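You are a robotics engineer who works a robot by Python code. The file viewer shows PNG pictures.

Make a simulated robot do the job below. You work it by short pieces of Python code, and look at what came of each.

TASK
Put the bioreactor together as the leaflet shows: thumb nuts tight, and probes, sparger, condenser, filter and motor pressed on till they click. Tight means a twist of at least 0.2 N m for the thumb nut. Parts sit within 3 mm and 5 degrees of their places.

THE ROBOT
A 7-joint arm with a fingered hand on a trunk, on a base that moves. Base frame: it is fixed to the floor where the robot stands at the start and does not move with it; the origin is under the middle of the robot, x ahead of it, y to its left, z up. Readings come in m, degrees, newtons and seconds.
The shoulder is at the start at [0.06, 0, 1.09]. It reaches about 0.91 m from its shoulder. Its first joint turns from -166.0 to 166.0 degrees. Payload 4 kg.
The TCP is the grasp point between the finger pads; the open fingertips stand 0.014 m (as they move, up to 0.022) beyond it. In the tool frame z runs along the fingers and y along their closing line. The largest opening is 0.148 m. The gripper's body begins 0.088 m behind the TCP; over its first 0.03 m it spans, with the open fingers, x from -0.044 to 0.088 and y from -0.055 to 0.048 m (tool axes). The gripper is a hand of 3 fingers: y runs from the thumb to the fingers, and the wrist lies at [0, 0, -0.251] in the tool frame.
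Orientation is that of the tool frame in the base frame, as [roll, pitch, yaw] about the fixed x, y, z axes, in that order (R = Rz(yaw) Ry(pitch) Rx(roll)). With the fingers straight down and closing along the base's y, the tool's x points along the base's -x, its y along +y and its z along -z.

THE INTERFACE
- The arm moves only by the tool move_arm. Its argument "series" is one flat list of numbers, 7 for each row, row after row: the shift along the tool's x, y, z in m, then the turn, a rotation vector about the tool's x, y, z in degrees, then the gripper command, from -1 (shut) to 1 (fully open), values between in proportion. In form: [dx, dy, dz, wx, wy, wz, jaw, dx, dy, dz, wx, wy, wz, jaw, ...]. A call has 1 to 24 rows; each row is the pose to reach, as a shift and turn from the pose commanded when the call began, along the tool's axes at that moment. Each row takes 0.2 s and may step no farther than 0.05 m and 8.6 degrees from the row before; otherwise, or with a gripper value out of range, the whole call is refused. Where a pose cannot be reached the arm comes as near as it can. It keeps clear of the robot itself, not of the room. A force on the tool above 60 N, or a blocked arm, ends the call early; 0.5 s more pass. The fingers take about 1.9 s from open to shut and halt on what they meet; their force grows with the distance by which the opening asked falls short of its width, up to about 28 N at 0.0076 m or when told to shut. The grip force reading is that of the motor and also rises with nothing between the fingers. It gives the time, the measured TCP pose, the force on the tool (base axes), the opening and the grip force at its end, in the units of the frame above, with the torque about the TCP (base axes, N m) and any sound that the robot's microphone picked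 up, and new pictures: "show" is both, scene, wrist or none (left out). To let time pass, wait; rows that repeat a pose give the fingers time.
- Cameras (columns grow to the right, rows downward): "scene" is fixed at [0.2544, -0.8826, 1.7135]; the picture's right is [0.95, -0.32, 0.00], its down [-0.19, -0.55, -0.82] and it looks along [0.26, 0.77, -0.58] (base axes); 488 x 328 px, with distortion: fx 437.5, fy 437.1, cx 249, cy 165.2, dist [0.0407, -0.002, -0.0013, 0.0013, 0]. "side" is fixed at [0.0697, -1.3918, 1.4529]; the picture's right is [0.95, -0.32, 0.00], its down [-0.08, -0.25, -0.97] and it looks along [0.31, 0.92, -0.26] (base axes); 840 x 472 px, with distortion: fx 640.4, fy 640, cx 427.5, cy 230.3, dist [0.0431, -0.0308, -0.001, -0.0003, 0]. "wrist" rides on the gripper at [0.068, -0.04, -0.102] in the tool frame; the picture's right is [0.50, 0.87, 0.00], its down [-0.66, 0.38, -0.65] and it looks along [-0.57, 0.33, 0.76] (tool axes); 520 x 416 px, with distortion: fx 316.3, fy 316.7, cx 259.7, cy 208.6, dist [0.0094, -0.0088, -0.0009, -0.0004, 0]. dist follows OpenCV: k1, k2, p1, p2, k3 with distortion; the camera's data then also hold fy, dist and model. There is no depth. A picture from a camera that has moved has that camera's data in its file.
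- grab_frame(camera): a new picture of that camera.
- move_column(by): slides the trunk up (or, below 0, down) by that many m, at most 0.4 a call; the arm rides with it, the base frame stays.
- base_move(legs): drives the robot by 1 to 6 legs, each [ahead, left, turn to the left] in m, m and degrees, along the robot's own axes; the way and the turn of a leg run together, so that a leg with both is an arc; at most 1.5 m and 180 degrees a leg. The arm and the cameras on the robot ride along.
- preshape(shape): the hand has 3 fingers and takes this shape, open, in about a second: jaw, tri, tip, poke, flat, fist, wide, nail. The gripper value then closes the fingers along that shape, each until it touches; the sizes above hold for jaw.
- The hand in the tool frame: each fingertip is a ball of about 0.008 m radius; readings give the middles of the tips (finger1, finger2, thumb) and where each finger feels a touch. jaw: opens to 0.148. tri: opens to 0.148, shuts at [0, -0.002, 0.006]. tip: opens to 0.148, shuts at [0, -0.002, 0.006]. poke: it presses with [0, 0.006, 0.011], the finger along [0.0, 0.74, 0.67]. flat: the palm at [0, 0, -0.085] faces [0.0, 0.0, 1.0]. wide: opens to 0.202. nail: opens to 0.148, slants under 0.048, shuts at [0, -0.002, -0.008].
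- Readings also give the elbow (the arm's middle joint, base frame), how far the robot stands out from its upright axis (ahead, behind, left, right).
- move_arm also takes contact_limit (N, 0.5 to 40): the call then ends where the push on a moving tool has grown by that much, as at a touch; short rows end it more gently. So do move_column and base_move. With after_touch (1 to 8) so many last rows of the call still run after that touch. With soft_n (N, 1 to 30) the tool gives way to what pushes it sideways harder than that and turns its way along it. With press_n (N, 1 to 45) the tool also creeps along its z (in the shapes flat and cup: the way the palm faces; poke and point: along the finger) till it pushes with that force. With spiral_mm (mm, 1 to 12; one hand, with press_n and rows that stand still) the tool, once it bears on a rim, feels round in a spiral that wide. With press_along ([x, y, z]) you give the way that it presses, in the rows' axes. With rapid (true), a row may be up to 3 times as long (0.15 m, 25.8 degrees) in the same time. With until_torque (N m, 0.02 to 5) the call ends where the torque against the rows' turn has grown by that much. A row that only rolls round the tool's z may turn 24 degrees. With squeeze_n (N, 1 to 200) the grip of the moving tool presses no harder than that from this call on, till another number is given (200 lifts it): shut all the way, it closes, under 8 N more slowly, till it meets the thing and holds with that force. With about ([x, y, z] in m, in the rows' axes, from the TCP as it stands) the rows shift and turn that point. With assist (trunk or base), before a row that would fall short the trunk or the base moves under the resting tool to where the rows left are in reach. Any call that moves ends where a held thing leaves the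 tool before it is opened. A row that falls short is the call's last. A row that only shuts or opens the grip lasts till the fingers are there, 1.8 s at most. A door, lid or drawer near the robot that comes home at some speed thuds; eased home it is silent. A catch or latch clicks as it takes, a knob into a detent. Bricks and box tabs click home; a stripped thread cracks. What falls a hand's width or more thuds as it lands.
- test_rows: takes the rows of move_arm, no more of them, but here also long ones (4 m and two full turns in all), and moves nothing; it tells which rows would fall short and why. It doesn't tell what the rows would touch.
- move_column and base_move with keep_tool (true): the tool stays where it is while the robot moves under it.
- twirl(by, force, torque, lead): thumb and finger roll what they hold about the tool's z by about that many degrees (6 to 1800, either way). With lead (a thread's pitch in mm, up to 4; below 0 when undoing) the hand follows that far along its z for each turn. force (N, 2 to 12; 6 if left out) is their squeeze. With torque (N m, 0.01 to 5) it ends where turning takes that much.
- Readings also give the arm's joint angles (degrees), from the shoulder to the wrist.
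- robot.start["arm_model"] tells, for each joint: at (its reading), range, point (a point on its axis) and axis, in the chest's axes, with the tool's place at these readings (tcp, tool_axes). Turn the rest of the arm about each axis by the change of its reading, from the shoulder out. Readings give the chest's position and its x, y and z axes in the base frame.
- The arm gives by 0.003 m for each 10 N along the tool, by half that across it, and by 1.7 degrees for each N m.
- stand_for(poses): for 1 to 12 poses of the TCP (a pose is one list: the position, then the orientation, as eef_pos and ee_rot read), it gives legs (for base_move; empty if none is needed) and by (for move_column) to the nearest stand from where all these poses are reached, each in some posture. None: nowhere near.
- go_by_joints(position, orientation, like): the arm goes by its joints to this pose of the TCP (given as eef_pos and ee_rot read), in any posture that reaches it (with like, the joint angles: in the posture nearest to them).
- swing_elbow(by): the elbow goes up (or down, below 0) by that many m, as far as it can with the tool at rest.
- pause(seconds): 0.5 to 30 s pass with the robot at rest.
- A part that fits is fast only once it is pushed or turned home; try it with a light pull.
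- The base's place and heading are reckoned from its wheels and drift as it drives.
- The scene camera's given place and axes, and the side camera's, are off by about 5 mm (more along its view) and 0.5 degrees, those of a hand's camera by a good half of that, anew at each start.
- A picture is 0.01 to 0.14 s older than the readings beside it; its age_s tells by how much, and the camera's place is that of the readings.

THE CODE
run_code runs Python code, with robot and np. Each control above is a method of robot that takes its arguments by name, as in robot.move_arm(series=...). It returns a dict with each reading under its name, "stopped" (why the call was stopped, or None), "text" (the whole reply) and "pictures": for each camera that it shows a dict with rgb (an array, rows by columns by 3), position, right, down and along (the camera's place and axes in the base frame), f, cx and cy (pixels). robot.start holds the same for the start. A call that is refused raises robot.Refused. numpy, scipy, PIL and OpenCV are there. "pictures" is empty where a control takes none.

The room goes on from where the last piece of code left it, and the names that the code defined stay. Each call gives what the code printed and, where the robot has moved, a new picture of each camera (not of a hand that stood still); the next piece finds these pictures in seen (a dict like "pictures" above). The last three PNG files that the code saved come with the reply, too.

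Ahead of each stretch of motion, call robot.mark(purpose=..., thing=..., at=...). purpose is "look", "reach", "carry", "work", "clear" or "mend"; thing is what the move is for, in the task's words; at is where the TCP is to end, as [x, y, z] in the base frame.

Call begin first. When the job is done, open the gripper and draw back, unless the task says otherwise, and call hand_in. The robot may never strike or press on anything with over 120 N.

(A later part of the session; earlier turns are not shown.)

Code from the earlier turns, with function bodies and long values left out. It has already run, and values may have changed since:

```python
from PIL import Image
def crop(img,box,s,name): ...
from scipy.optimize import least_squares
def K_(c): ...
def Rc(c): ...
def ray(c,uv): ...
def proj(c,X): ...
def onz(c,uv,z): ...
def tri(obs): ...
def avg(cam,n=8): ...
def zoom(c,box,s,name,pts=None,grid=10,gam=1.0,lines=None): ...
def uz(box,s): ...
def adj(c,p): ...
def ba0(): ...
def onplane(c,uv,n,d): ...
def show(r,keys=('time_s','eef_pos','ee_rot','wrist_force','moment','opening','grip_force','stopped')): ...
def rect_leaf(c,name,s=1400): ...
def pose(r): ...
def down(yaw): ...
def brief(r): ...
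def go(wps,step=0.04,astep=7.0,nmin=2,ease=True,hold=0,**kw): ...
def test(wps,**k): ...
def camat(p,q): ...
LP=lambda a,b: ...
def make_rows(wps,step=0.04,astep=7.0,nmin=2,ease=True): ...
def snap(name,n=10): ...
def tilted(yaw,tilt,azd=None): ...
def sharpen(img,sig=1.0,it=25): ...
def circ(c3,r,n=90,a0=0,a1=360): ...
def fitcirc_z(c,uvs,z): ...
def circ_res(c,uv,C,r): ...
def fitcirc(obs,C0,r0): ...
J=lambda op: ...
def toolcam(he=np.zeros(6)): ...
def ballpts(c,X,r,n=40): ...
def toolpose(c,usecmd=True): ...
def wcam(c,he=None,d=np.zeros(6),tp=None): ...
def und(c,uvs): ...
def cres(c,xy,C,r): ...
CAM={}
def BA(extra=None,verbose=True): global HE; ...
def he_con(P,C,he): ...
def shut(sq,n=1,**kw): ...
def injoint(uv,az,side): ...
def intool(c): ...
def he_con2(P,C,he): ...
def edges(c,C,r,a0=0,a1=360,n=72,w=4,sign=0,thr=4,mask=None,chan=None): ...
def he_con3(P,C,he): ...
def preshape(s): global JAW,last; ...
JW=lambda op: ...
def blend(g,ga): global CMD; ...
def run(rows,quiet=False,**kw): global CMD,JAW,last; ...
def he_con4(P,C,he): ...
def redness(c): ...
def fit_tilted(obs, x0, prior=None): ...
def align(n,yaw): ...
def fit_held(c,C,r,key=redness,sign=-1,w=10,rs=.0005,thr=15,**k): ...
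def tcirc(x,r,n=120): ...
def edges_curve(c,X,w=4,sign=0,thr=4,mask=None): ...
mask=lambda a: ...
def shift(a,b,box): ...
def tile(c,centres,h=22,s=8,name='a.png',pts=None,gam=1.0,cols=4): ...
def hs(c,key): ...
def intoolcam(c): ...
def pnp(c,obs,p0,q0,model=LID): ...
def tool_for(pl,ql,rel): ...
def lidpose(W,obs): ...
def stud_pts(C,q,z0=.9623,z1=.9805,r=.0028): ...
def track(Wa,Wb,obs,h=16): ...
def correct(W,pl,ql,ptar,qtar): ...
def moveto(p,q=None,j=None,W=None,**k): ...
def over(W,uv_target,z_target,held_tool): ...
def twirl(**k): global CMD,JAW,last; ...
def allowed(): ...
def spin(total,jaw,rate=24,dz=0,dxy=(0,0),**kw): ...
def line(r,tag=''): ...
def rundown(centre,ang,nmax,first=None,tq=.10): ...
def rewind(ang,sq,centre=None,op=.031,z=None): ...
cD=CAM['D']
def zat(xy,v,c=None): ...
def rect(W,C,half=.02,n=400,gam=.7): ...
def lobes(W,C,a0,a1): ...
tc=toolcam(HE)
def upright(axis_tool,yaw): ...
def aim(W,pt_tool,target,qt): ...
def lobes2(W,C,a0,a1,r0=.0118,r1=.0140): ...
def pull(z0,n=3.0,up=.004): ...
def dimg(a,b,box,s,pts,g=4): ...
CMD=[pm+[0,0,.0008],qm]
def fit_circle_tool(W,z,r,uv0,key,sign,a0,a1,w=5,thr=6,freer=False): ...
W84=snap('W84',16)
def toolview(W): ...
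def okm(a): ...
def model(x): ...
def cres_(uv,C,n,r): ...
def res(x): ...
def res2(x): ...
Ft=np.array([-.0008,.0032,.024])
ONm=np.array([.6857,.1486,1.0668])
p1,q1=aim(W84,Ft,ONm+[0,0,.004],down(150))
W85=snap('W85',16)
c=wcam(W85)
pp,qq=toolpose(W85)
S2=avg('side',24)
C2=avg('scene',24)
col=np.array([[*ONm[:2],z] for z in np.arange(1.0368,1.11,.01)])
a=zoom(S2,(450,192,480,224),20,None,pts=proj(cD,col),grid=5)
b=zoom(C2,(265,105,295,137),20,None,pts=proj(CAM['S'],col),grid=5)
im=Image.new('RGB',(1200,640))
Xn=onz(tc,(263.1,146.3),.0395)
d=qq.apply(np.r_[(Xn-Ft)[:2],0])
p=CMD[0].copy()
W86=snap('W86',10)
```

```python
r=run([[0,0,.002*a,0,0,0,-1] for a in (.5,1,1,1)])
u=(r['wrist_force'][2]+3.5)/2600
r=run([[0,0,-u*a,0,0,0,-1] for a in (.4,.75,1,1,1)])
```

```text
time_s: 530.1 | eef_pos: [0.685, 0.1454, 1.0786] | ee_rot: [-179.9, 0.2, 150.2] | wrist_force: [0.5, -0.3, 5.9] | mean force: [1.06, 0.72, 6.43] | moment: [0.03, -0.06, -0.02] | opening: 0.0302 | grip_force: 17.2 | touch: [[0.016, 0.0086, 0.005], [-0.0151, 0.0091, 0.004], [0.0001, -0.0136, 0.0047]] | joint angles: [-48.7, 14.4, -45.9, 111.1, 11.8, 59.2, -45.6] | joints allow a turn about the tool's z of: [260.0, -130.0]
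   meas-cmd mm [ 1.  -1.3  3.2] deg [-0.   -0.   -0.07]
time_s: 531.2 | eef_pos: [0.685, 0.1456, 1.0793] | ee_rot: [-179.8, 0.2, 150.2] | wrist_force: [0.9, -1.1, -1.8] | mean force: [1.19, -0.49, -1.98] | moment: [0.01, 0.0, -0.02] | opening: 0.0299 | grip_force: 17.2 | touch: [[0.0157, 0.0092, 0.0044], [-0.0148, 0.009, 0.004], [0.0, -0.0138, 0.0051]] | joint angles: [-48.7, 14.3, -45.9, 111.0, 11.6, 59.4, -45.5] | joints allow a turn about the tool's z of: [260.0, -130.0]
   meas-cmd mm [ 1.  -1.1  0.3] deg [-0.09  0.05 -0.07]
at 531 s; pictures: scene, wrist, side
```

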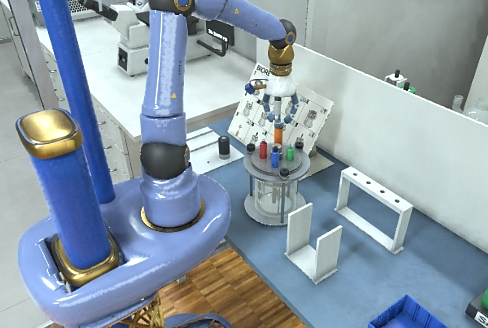

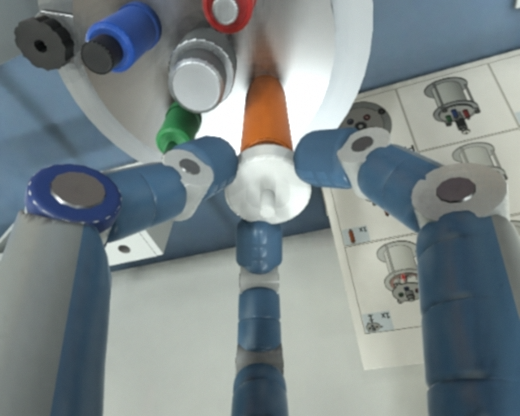

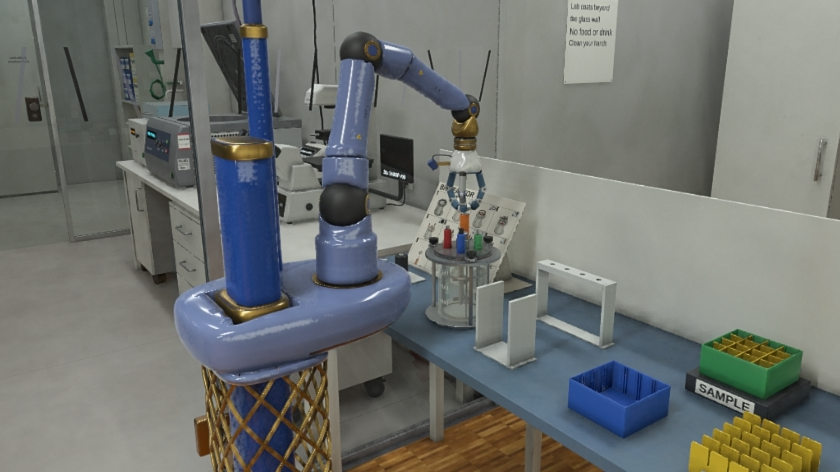

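```python
robot.mark(purpose='clear',thing='white filter',at=[.685,.146,1.125])
r=run([[0,0,0,0,0,0,J(.046)]],quiet=True); line(r); CMD=list(pose(r))
Mc=np.array([.5915,.4331])
robot.mark(purpose='reach',thing='black motor',at=[*Mc,.862])
wps=[([.685,.147,1.122],None,J(.05)),([.635,.27,1.10],down(151),J(.056)),([.595,.41,.97],down(152),J(.058)),([Mc[0],Mc[1]-.001,.912],down(152),J(.058))]
r=go(wps,step=.04)
W87=snap('W87'); c=wcam(W87)
pts=np.vstack([proj(c,circ([*Mc,z],rr,28)) for z,rr in ((.8716,.007),(.868,.02),(.7875,.018))])
zoom(W87,(200,40,320,200),6,'a.png',gam=.7,pts=pts)
S2=avg('side',16); C2=avg('scene',16)
a=zoom(S2,(425,190,505,270),8,None); b=zoom(C2,(240,105,320,185),8,None)
im=Image.new('RGB',(1280,640)); im.paste(a,(0,0)); im.paste(b,(640,0)); im.save('b.png')
```

```text
532.6 [0.6852, 0.1461, 1.0801] yaw 150.2 F [-0.4, 0.2, 0.2] M [0.01, -0.02, 0.02] grip 0.0 j [-49 -46 -45] None
time_s: 535.6 | eef_pos: [0.5911, 0.4334, 0.9101] | ee_rot: [-180.0, 0.0, 151.4] | wrist_force: [-0.3, -0.5, 0.1] | moment: [0.0, 0.02, -0.04] | opening: 0.056 | grip_force: 0.1 | joint angles: [-61.4, 48.4, -27.3, 87.9, 26.4, 50.2, -19.7] | joints allow a turn about the tool's z of: [210.0, -210.0]
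   meas-cmd mm [-0.4  1.3 -1.9] deg [-0.   0.  -0.6]
at 536 s; pictures: scene, wrist, side, a.png, b.png
```

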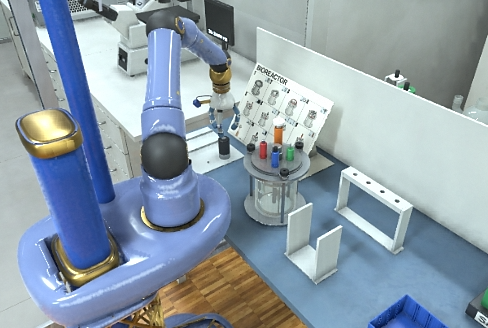

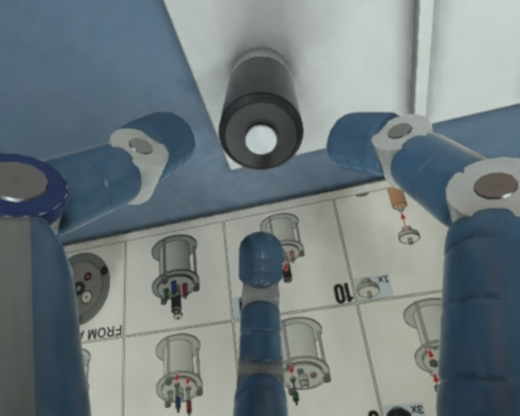

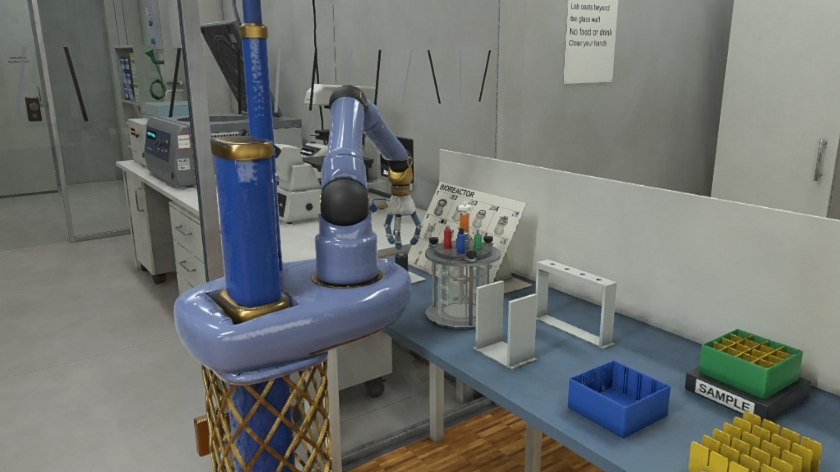

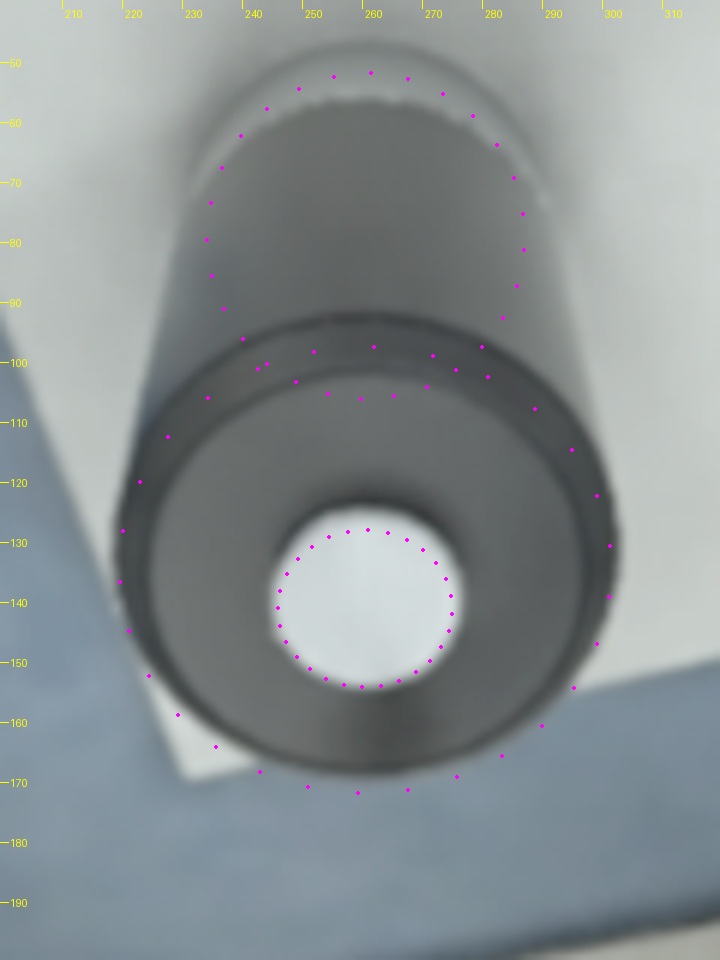

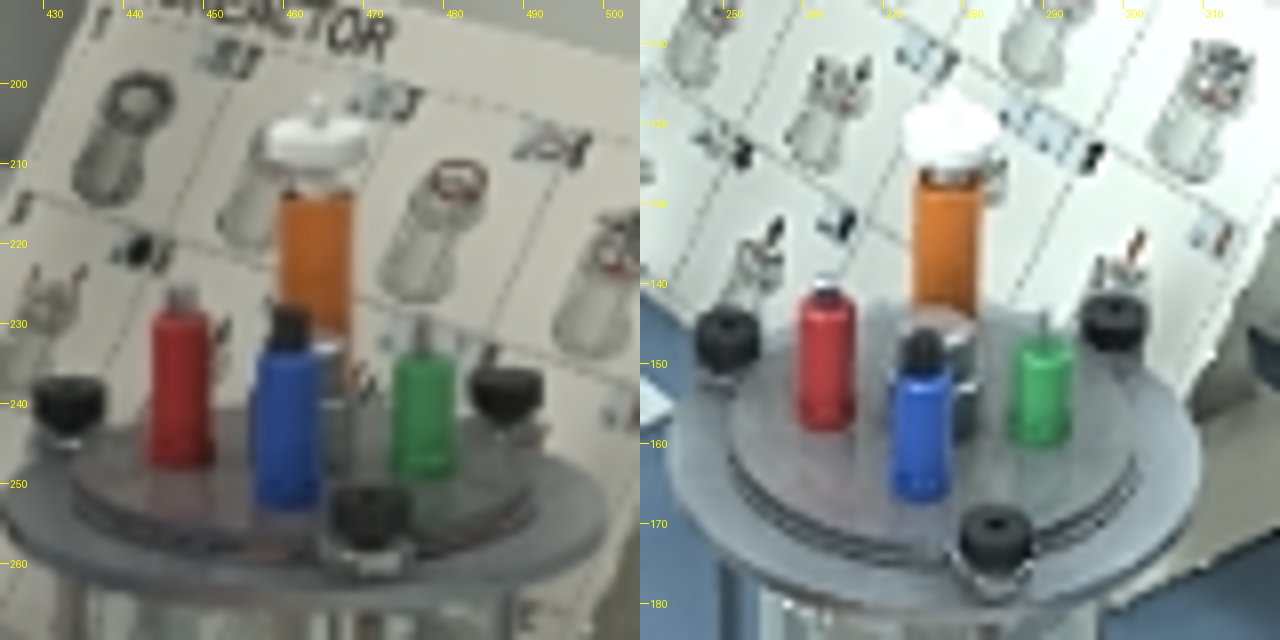

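```python
c=wcam(W87); Mc=onz(c,(260.7,139.4),.8716)[:2]; print(Mc,onz(c,(260.6,132.3),.8655),onz(c,(260.6,78.5),.7875))
p=np.r_[Mc,.857]-(toolpose(W87)[0]-CMD[0])
r=go([(p+[0,0,.028],down(152),None),(p,down(152),None)],step=.018)
W88=snap('W88'); c=wcam(W88); print(toolpose(W88)[0])
pts=np.vstack([proj(c,circ([*Mc,z],rr,36)) for z,rr in ((.8716,.0075),(.8655,.021),(.7875,.021))])
zoom(W88,(180,60,340,270),5,'a.png',gam=.7,pts=pts)
```

```text
[0.5904 0.4332] [0.5899 0.4331 0.8655] [0.5902 0.4331 0.7875]
time_s: 536.7 | eef_pos: [0.5916, 0.4315, 0.8555] | ee_rot: [-180.0, 0.1, 152.1] | wrist_force: [0.4, 0.1, -0.3] | moment: [0.01, -0.02, -0.02] | opening: 0.056 | grip_force: 0.0 | joint angles: [-60.4, 54.2, -25.6, 88.0, 29.8, 44.7, -22.5] | joints allow a turn about the tool's z of: [210.0, -210.0]
   meas-cmd mm [ 1.7 -1.1 -1.6] deg [-0.05 -0.09  0.1 ]
[0.5911 0.4327 0.856 ]
at 537 s; pictures: scene, wrist, side, a.png
```

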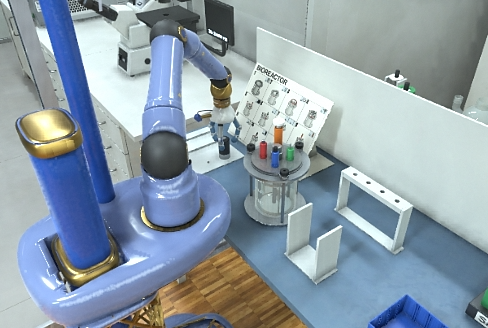

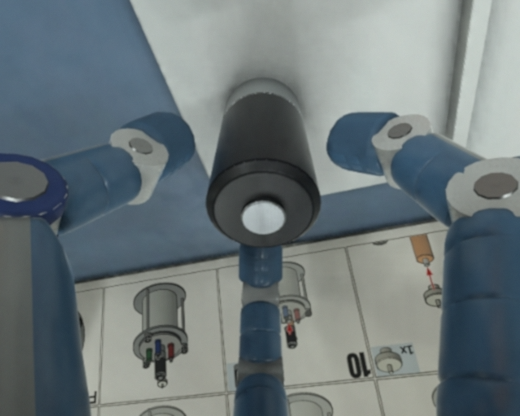

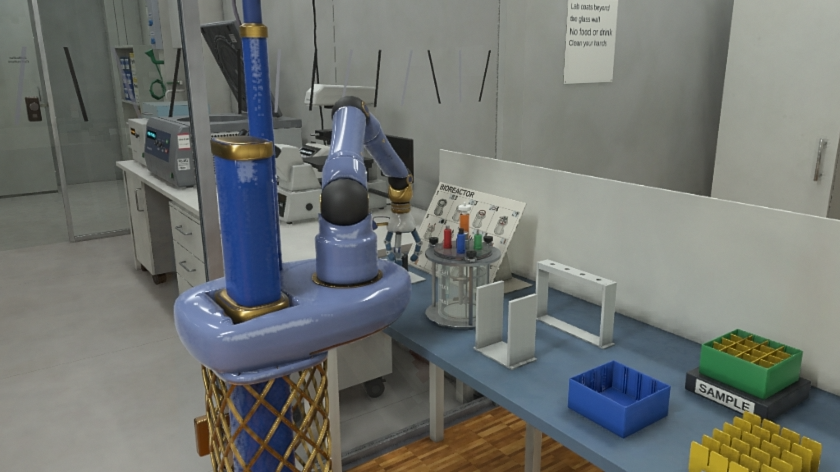

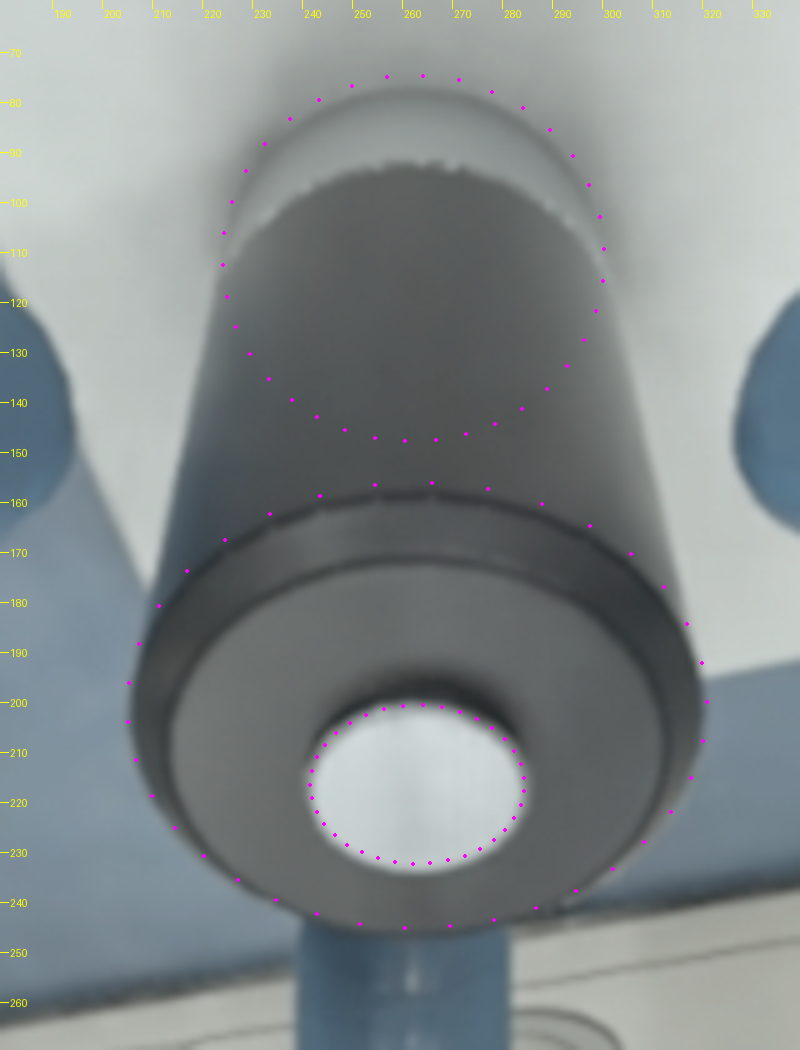

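```python
r=shut(25,2); print(r['fingertips']); zg=r['eef_pos'][2]
HB=np.array([.6667,.1127,1.0168])
robot.mark(purpose='carry',thing='black motor',at=[*HB[:2],1.066])
p=CMD[0].copy()
r=go([([p[0],p[1],.885],None,None)],step=.012)
if r['wrist_force'][2]<-1:
    wps=[([.593,.415,.96],None,None),([.612,.28,1.135],None,None),([.648,.15,1.18],None,None),([HB[0]-.002,HB[1]-.004,1.168],down(152),None)]
    r=go(wps,step=.032)
    W89=snap('W89',16); c=wcam(W89)
    zoom(W89,(190,20,330,260),4,'a.png',pts=np.vstack([proj(c,circ(HB,.0115,24)),proj(c,circ(HB-[0,0,.0193],.0173,24))]),gam=.8)
    S2=avg('side',16)
    col=np.array([[*HB[:2],z] for z in np.arange(1.0168,1.19,.02)])
    zoom(S2,(435,160,495,250),9,'b.png',pts=proj(cD,col))
```

```text
time_s: 538.9 | eef_pos: [0.5918, 0.4317, 0.8551] | ee_rot: [179.8, 0.1, 152.0] | wrist_force: [0.2, 0.0, 0.7] | mean force: [0.01, -0.03, -0.04] | moment: [-0.03, -0.03, 0.02] | opening: 0.037 | grip_force: 24.8 | touch: [[0.0175, 0.0096, 0.0045], [-0.0182, 0.0107, 0.0066], [-0.0017, -0.0201, 0.0051]] | joint angles: [-60.4, 54.2, -25.6, 88.0, 29.8, 44.6, -22.5] | joints allow a turn about the tool's z of: [210.0, -210.0]
   meas-cmd mm [ 1.5 -0.7 -1.6] deg [ 0.14 -0.16 -0.03]
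[[0.0221, 0.013, 0.0049], [-0.0216, 0.0131, 0.0069], [-0.0001, -0.0245, 0.0051]]
time_s: 539.9 | eef_pos: [0.5921, 0.4314, 0.8872] | ee_rot: [179.9, 0.1, 152.0] | wrist_force: [-1.0, -0.6, -3.8] | moment: [0.01, -0.04, -0.03] | opening: 0.037 | grip_force: 24.8 | touch: [[0.0177, 0.0098, 0.0048], [-0.018, 0.01, 0.0063], [-0.0017, -0.0198, 0.0057]] | joint angles: [-61.1, 50.7, -26.7, 88.7, 28.0, 47.4, -21.4] | joints allow a turn about the tool's z of: [210.0, -210.0]
   meas-cmd mm [ 1.6 -0.9  2.2] deg [ 0.01 -0.06 -0.02]
time_s: 544.4 | eef_pos: [0.6633, 0.1083, 1.1705] | ee_rot: [179.8, 0.0, 152.1] | wrist_force: [0.4, 0.4, -2.6] | moment: [-0.02, 0.03, -0.02] | opening: 0.0365 | grip_force: 25.1 | touch: [[0.0166, 0.0112, 0.0055], [-0.0192, 0.0095, 0.0062], [-0.0003, -0.02, 0.0048]] | joint angles: [-50.8, 0.3, -46.5, 106.9, 0.2, 72.8, -40.8] | joints allow a turn about the tool's z of: [210.0, -130.0]
   meas-cmd mm [-1.4 -0.4  2.5] deg [ 0.18 -0.09  0.1 ]
at 544 s; pictures: scene, wrist, side, a.png, b.png
```

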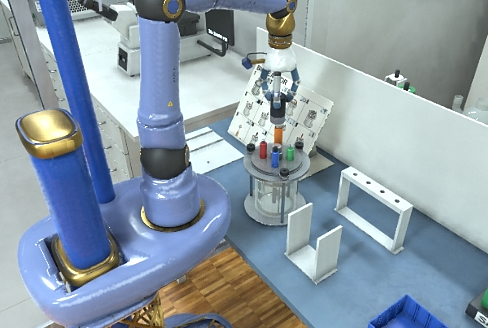

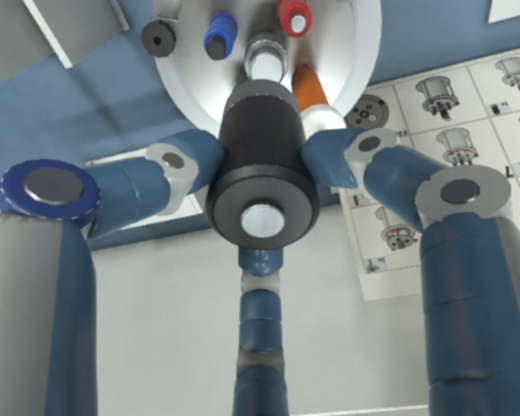

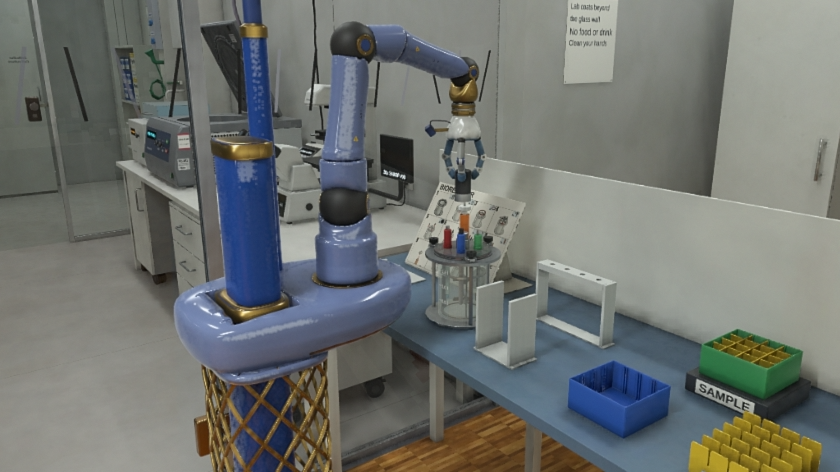

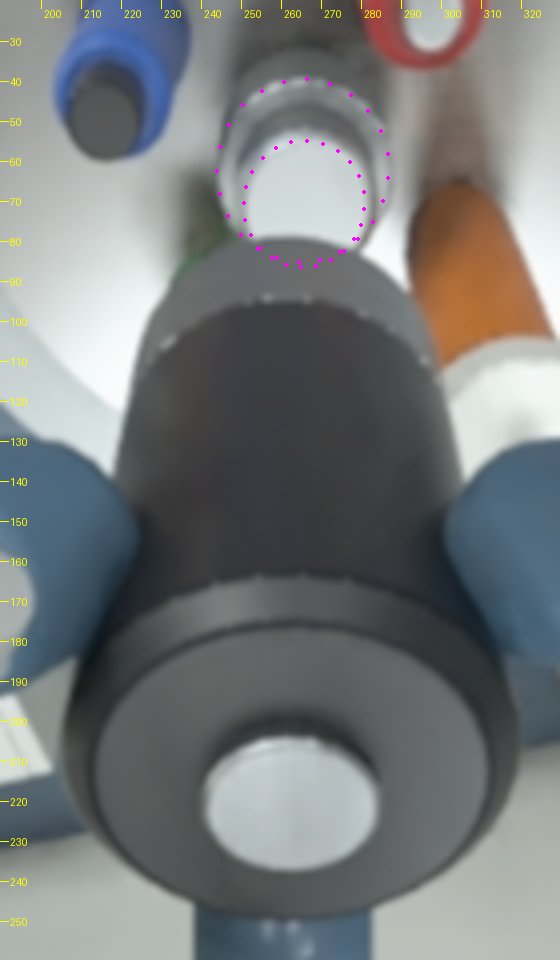

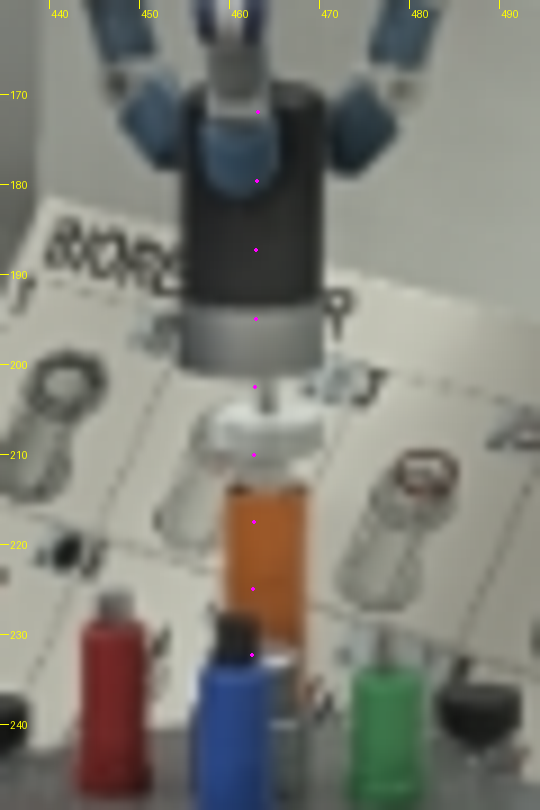

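```python
def motorfit(W,zb,cap,sgn,mask):
    t=toolview(W); zc=zb-.0841
    Cc=onz(tc,cap,zc); ec=edges(t,Cc,.0075,n=60,w=4,sign=-1,thr=10,mask=lambda a:a[1]>cap[1]-8)
    X=np.array([onz(tc,u,zc) for u in ec]); s=least_squares(lambda x:(np.linalg.norm(X[:,:2]-x[:2],axis=1)-x[2])*1e3,np.r_[Cc[:2],.0075],loss='soft_l1',f_scale=.2); Cc=np.r_[s.x[:2],zc]; rc=s.x[2]
    # collar / body border, 18 mm above the bottom
    zk=zb-.018; Ck=np.r_[Cc[:2],zk]; ek=edges(t,Ck,.0208,n=160,w=7,sign=1,thr=4,mask=lambda a:a[1]<116)
    X=np.array([onz(tc,u,zk) for u in ek]); s=least_squares(lambda x:np.r_[(np.linalg.norm(X[:,:2]-x[:2],axis=1)-x[2])*1e3,(x[2]-.0208)*3e4],np.r_[Ck[:2],.0208],loss='soft_l1',f_scale=.2); Ck=np.r_[s.x[:2],zk]
    return Cc,rc,Ck,ec,ek
A=motorfit(W88,.0685,(263.1,216.7),1,None); B=motorfit(W89,.0676,(262.5,220.6),1,None)
for M_,W in ((A,W88),(B,W89)):
    ax=M_[2]-M_[0]; ax/=np.linalg.norm(ax); print(M_[0],round(M_[1],4),M_[2],'tilt tool',np.degrees(ax[:2]).round(2),'world',np.degrees(toolpose(W)[1].apply(ax)[:2]).round(2))
c=wcam(W89); HBm=onz(c,(266.0,69.0),1.0168); print(HBm)
a=zoom(W89,(200,30,325,250),4,None,pts=np.vstack([B[3],B[4],proj(c,circ(HBm,.0122,24)),proj(c,circ(HBm-[0,0,.0193],.0173,24)),proj(tc,circ(np.r_[B[2][:2],.0676],.0208,40))]),gam=.8)
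b=zoom(W88,(200,30,325,250),4,None,pts=np.vstack([A[3],A[4],proj(tc,circ(np.r_[A[2][:2],.0685],.0208,40))]),gam=.8)
im=Image.new('RGB',(1000,880)); im.paste(a,(0,0)); im.paste(b,(500,0)); im.save('a.png')
```

```text
[ 0.0002  0.0005 -0.0156] 0.0075 [-0.0008  0.0009  0.0505] tilt tool [-0.82  0.43] world [ 0.99 -0.02]
[-0.0006  0.0006 -0.0165] 0.0075 [-0.0015  0.0007  0.0496] tilt tool [-0.83  0.04] world [ 0.82 -0.26]
[0.6652 0.1129 1.0168]
at 544 s; pictures: a.png
```

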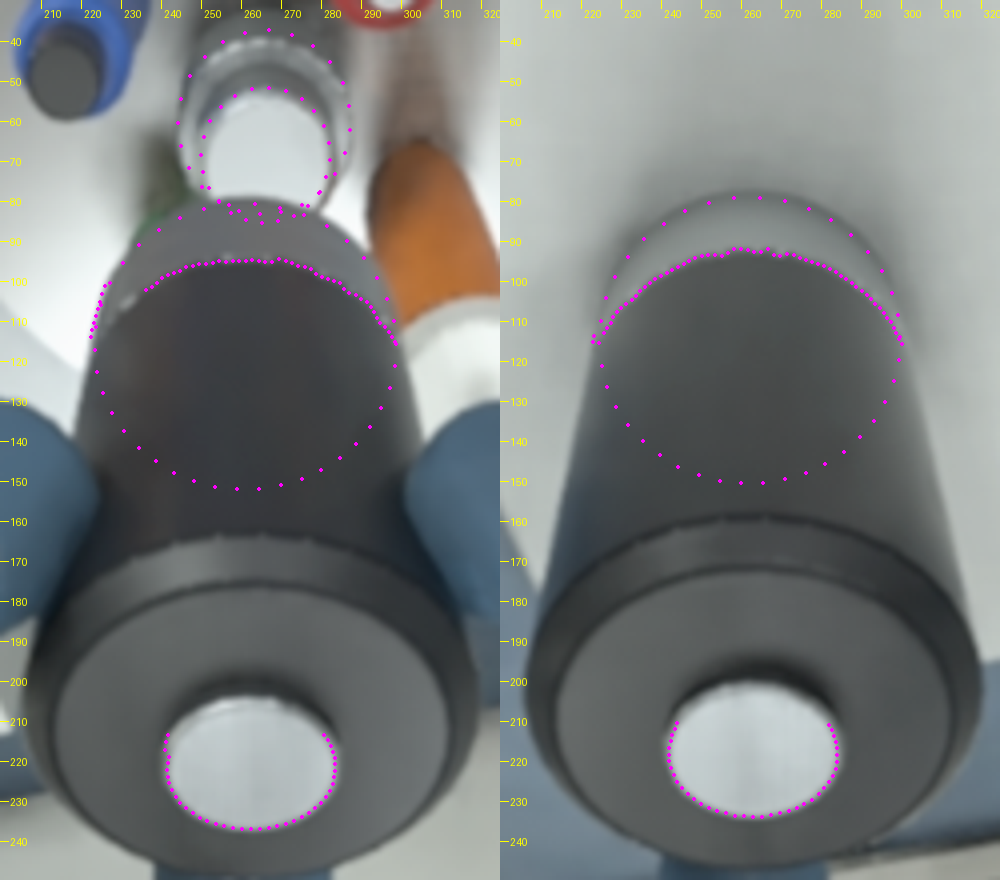

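```python
HBm=np.array([.6664,.1128,1.0168]); Ft=np.array([-.0005,.0003,.0676]); off=np.array([-.0019,-.0035,0])
pa,q1=aim(W89,Ft,HBm+off+[0,0,.07],down(152)); pb,_=aim(W89,Ft,HBm+off+[0,0,.028],down(152)); pc,_=aim(W89,Ft,HBm+[0,0,.005],down(152))
r=go([(pa,q1,None),(pb,q1,None),(pc,q1,None)],step=.005,contact_limit=3.5)
W90=snap('W90',16); c=wcam(W90); pp,qq=toolpose(W90); print(pp+qq.apply(Ft),shift(W89,W90,(235,195,290,245)))
zoom(W90,(170,20,350,260),4,'a.png',pts=np.vstack([proj(c,circ(HBm-[0,0,.0433],.0173,36)),proj(c,circ([.6477,.0773,1.0375],.006,16)),proj(c,circ([.631,.1308,1.0313],.005,16))]),gam=.8)
S2=avg('side',24)
col=np.array([[*HBm[:2],z] for z in np.arange(1.0168,1.12,.02)])
zoom(S2,(440,190,490,255),12,'b.png',pts=proj(cD,col))
```

```text
time_s: 548.4 | eef_pos: [0.6653, 0.1126, 1.0877] | ee_rot: [179.9, 0.0, 152.1] | wrist_force: [-0.3, -0.5, -3.7] | moment: [0.0, 0.01, 0.01] | opening: 0.0364 | grip_force: 25.2 | touch: [[0.0177, 0.0109, 0.0051], [-0.019, 0.0106, 0.0059], [-0.0015, -0.0199, 0.005]] | joint angles: [-54.2, 7.9, -52.8, 116.4, 7.3, 58.8, -47.3] | joints allow a turn about the tool's z of: [280.0, -130.0]
   meas-cmd mm [-0.5  0.3 -1.5] deg [ 0.12 -0.09  0.13]
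[0.6662 0.1132 1.0206] [ 0.19 -0.34]
at 548 s; pictures: scene, wrist, side, a.png, b.png
```

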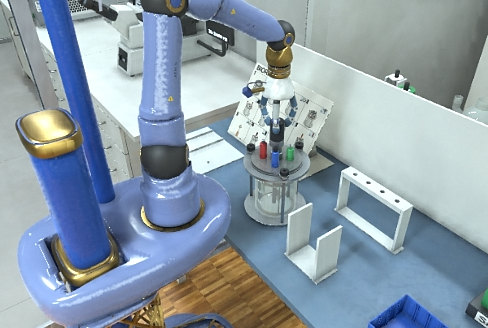

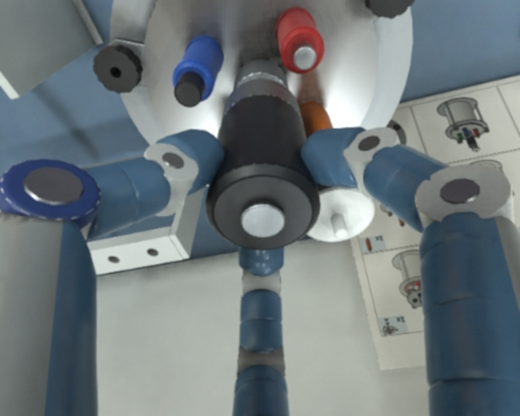

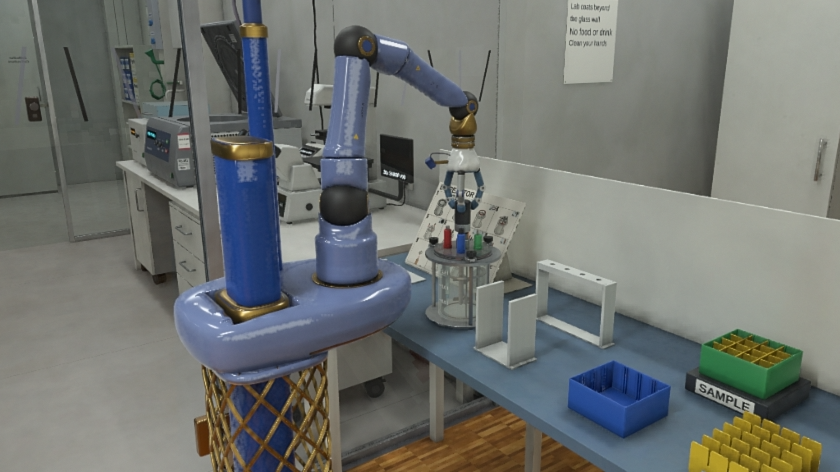

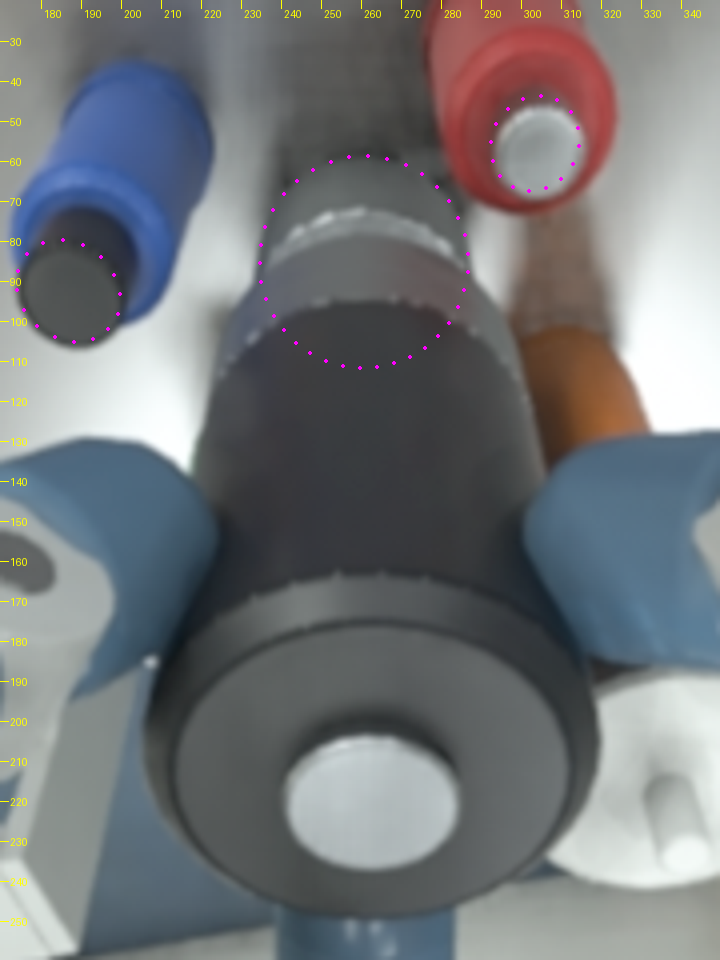

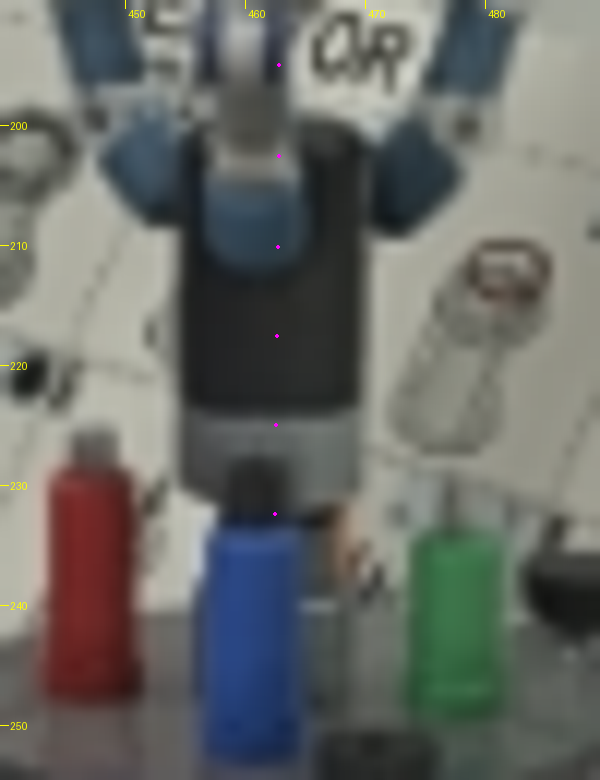

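```python
robot.mark(purpose='work',thing='black motor',at=[.666,.112,1.065])
p=CMD[0].copy()+[.0007,-.0005,0]
r=go([(np.r_[p[:2],1.086],None,None),(np.r_[p[:2],1.063],None,None)],step=.002,ease=False,contact_limit=6)
```

```text
time_s: 551.6 | eef_pos: [0.6663, 0.1133, 1.0651] | ee_rot: [179.9, 0.1, 152.1] | wrist_force: [-0.7, 0.0, -4.4] | moment: [0.07, -0.04, -0.02] | opening: 0.0365 | grip_force: 24.8 | touch: [[0.0181, 0.0114, 0.0056], [-0.0192, 0.0106, 0.0059], [-0.0017, -0.0192, 0.0047]] | joint angles: [-52.2, 10.6, -51.7, 118.6, 10.1, 55.1, -49.9] | joints allow a turn about the tool's z of: [270.0, -130.0] | heard: snap | stopped in row 13: the force on the tool changed by as much as was asked; the commanded pose now lies on the row's line, as far along as the tool got
   meas-cmd mm [-0.1  1.4  2.1] deg [ 0.04 -0.15  0.09]
   (CMD reset)
at 552 s; pictures: scene, wrist, side
```

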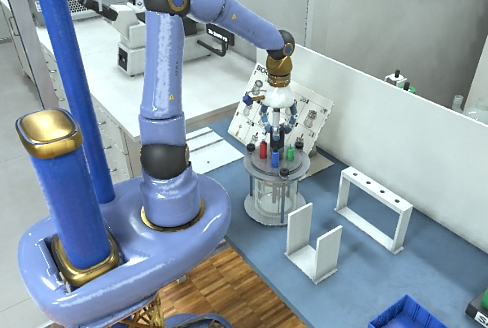

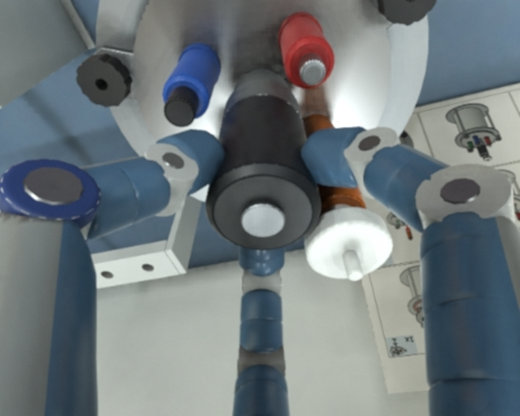

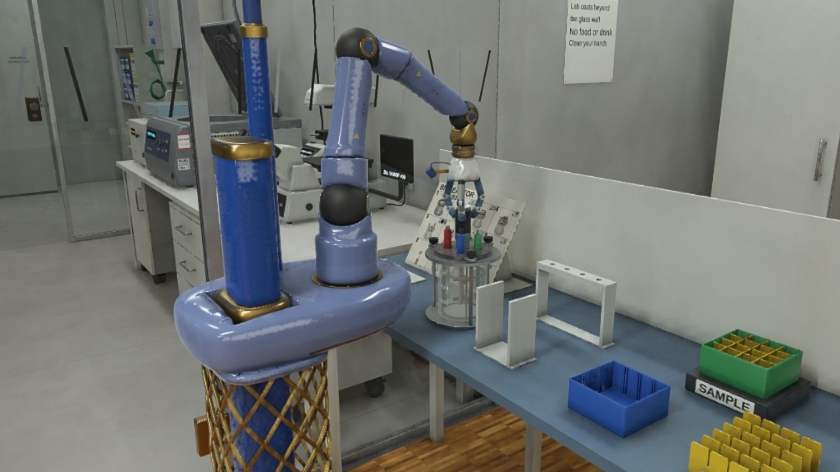

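```python
r=run([[0,0,.004*a,0,0,0,-1] for a in (.4,.8,1,1,1)])
u=(r['wrist_force'][2]+8)/2700
r=run([[0,0,-u*a,0,0,0,-1] for a in (.4,.75,1,1,1)])
```

```text
time_s: 552.7 | eef_pos: [0.6663, 0.1132, 1.0646] | ee_rot: [179.8, 0.2, 152.1] | wrist_force: [-1.5, -0.3, 5.6] | mean force: [-0.77, -0.47, 5.67] | moment: [0.02, -0.06, -0.03] | opening: 0.0371 | grip_force: 25.3 | touch: [[0.0175, 0.011, 0.0047], [-0.0186, 0.0106, 0.0057], [-0.0012, -0.0203, 0.0051]] | joint angles: [-52.0, 10.7, -51.6, 118.6, 10.2, 54.8, -50.1] | joints allow a turn about the tool's z of: [270.0, -130.0]
   meas-cmd mm [-0.  -0.1  3.5] deg [ 0.04 -0.14  0.  ]
time_s: 553.8 | eef_pos: [0.6663, 0.1132, 1.0653] | ee_rot: [179.9, 0.1, 152.1] | wrist_force: [-0.8, -0.6, -7.9] | mean force: [-1.17, -0.6, -8.12] | moment: [0.06, -0.05, 0.03] | opening: 0.0364 | grip_force: 25.4 | touch: [[0.0179, 0.0107, 0.0061], [-0.0184, 0.011, 0.006], [-0.0006, -0.0198, 0.006]] | joint angles: [-52.1, 10.5, -51.5, 118.6, 10.0, 55.1, -49.8] | joints allow a turn about the tool's z of: [270.0, -130.0]
   meas-cmd mm [ 0.  -0.1 -0.8] deg [0. 0. 0.]
at 554 s; pictures: scene, wrist, side
```

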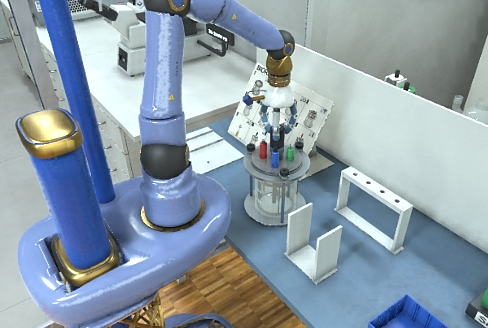

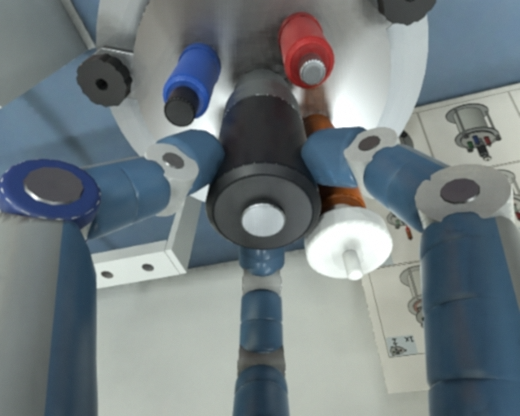

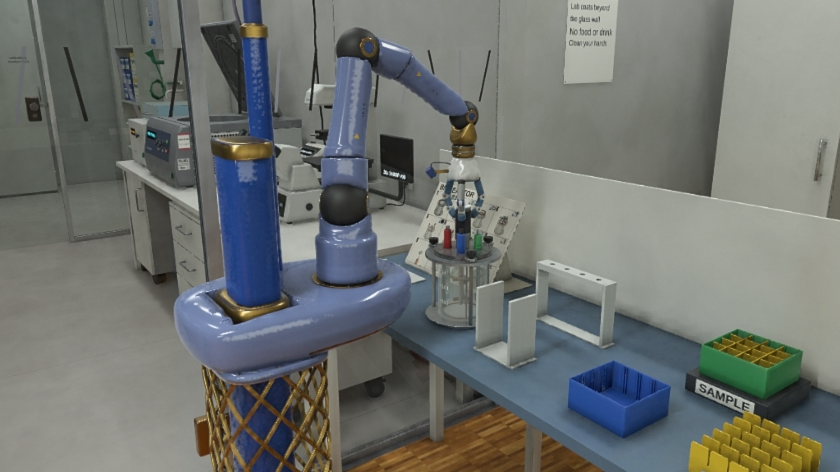

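```python
robot.mark(purpose='clear',thing='black motor',at=[.655,.06,1.24])
r=run([[0,0,.002,0,0,0,J(.056)]],quiet=True); line(r)
p=pose(r)[0]; CMD=list(pose(r))
r=go([([p[0],p[1],1.125],None,J(.06)),([.664,.10,1.19],None,J(.085)),([.66,.06,1.245],None,J(.11))],step=.03)
W91=snap('W91',12); S2=avg('side',24); C2=avg('scene',24)
zoom(W91,(180,0,440,170),5,'a.png',gam=.9)
a=zoom(S2,(415,190,515,335),6,None); b=zoom(C2,(232,100,322,230),7,None)
im=Image.new('RGB',(1230,910)); im.paste(a,(0,0)); im.paste(b,(600,0)); im.save('b.png')
zoom(W87,(0,170,520,416),3,'c.png',grid=0)
```

```text
554.5 [0.6664, 0.1134, 1.0654] yaw 152.1 F [-0.9, -0.1, 0.6] M [-0.01, -0.03, -0.03] grip 0.0 j [-52 -52 -50] None
time_s: 557.0 | eef_pos: [0.6602, 0.058, 1.2432] | ee_rot: [179.8, 0.1, 152.1] | wrist_force: [-0.6, 0.1, -0.1] | moment: [0.0, 0.03, 0.02] | opening: 0.1046 | grip_force: 0.0 | joint angles: [-51.9, -6.3, -50.3, 98.1, -4.8, 85.7, -43.0] | joints allow a turn about the tool's z of: [210.0, -180.0]
   meas-cmd mm [ 0.2 -2.  -1.8] deg [ 0.09 -0.05  0.  ]
at 557 s; pictures: scene, wrist, side, a.png, b.png, c.png
```

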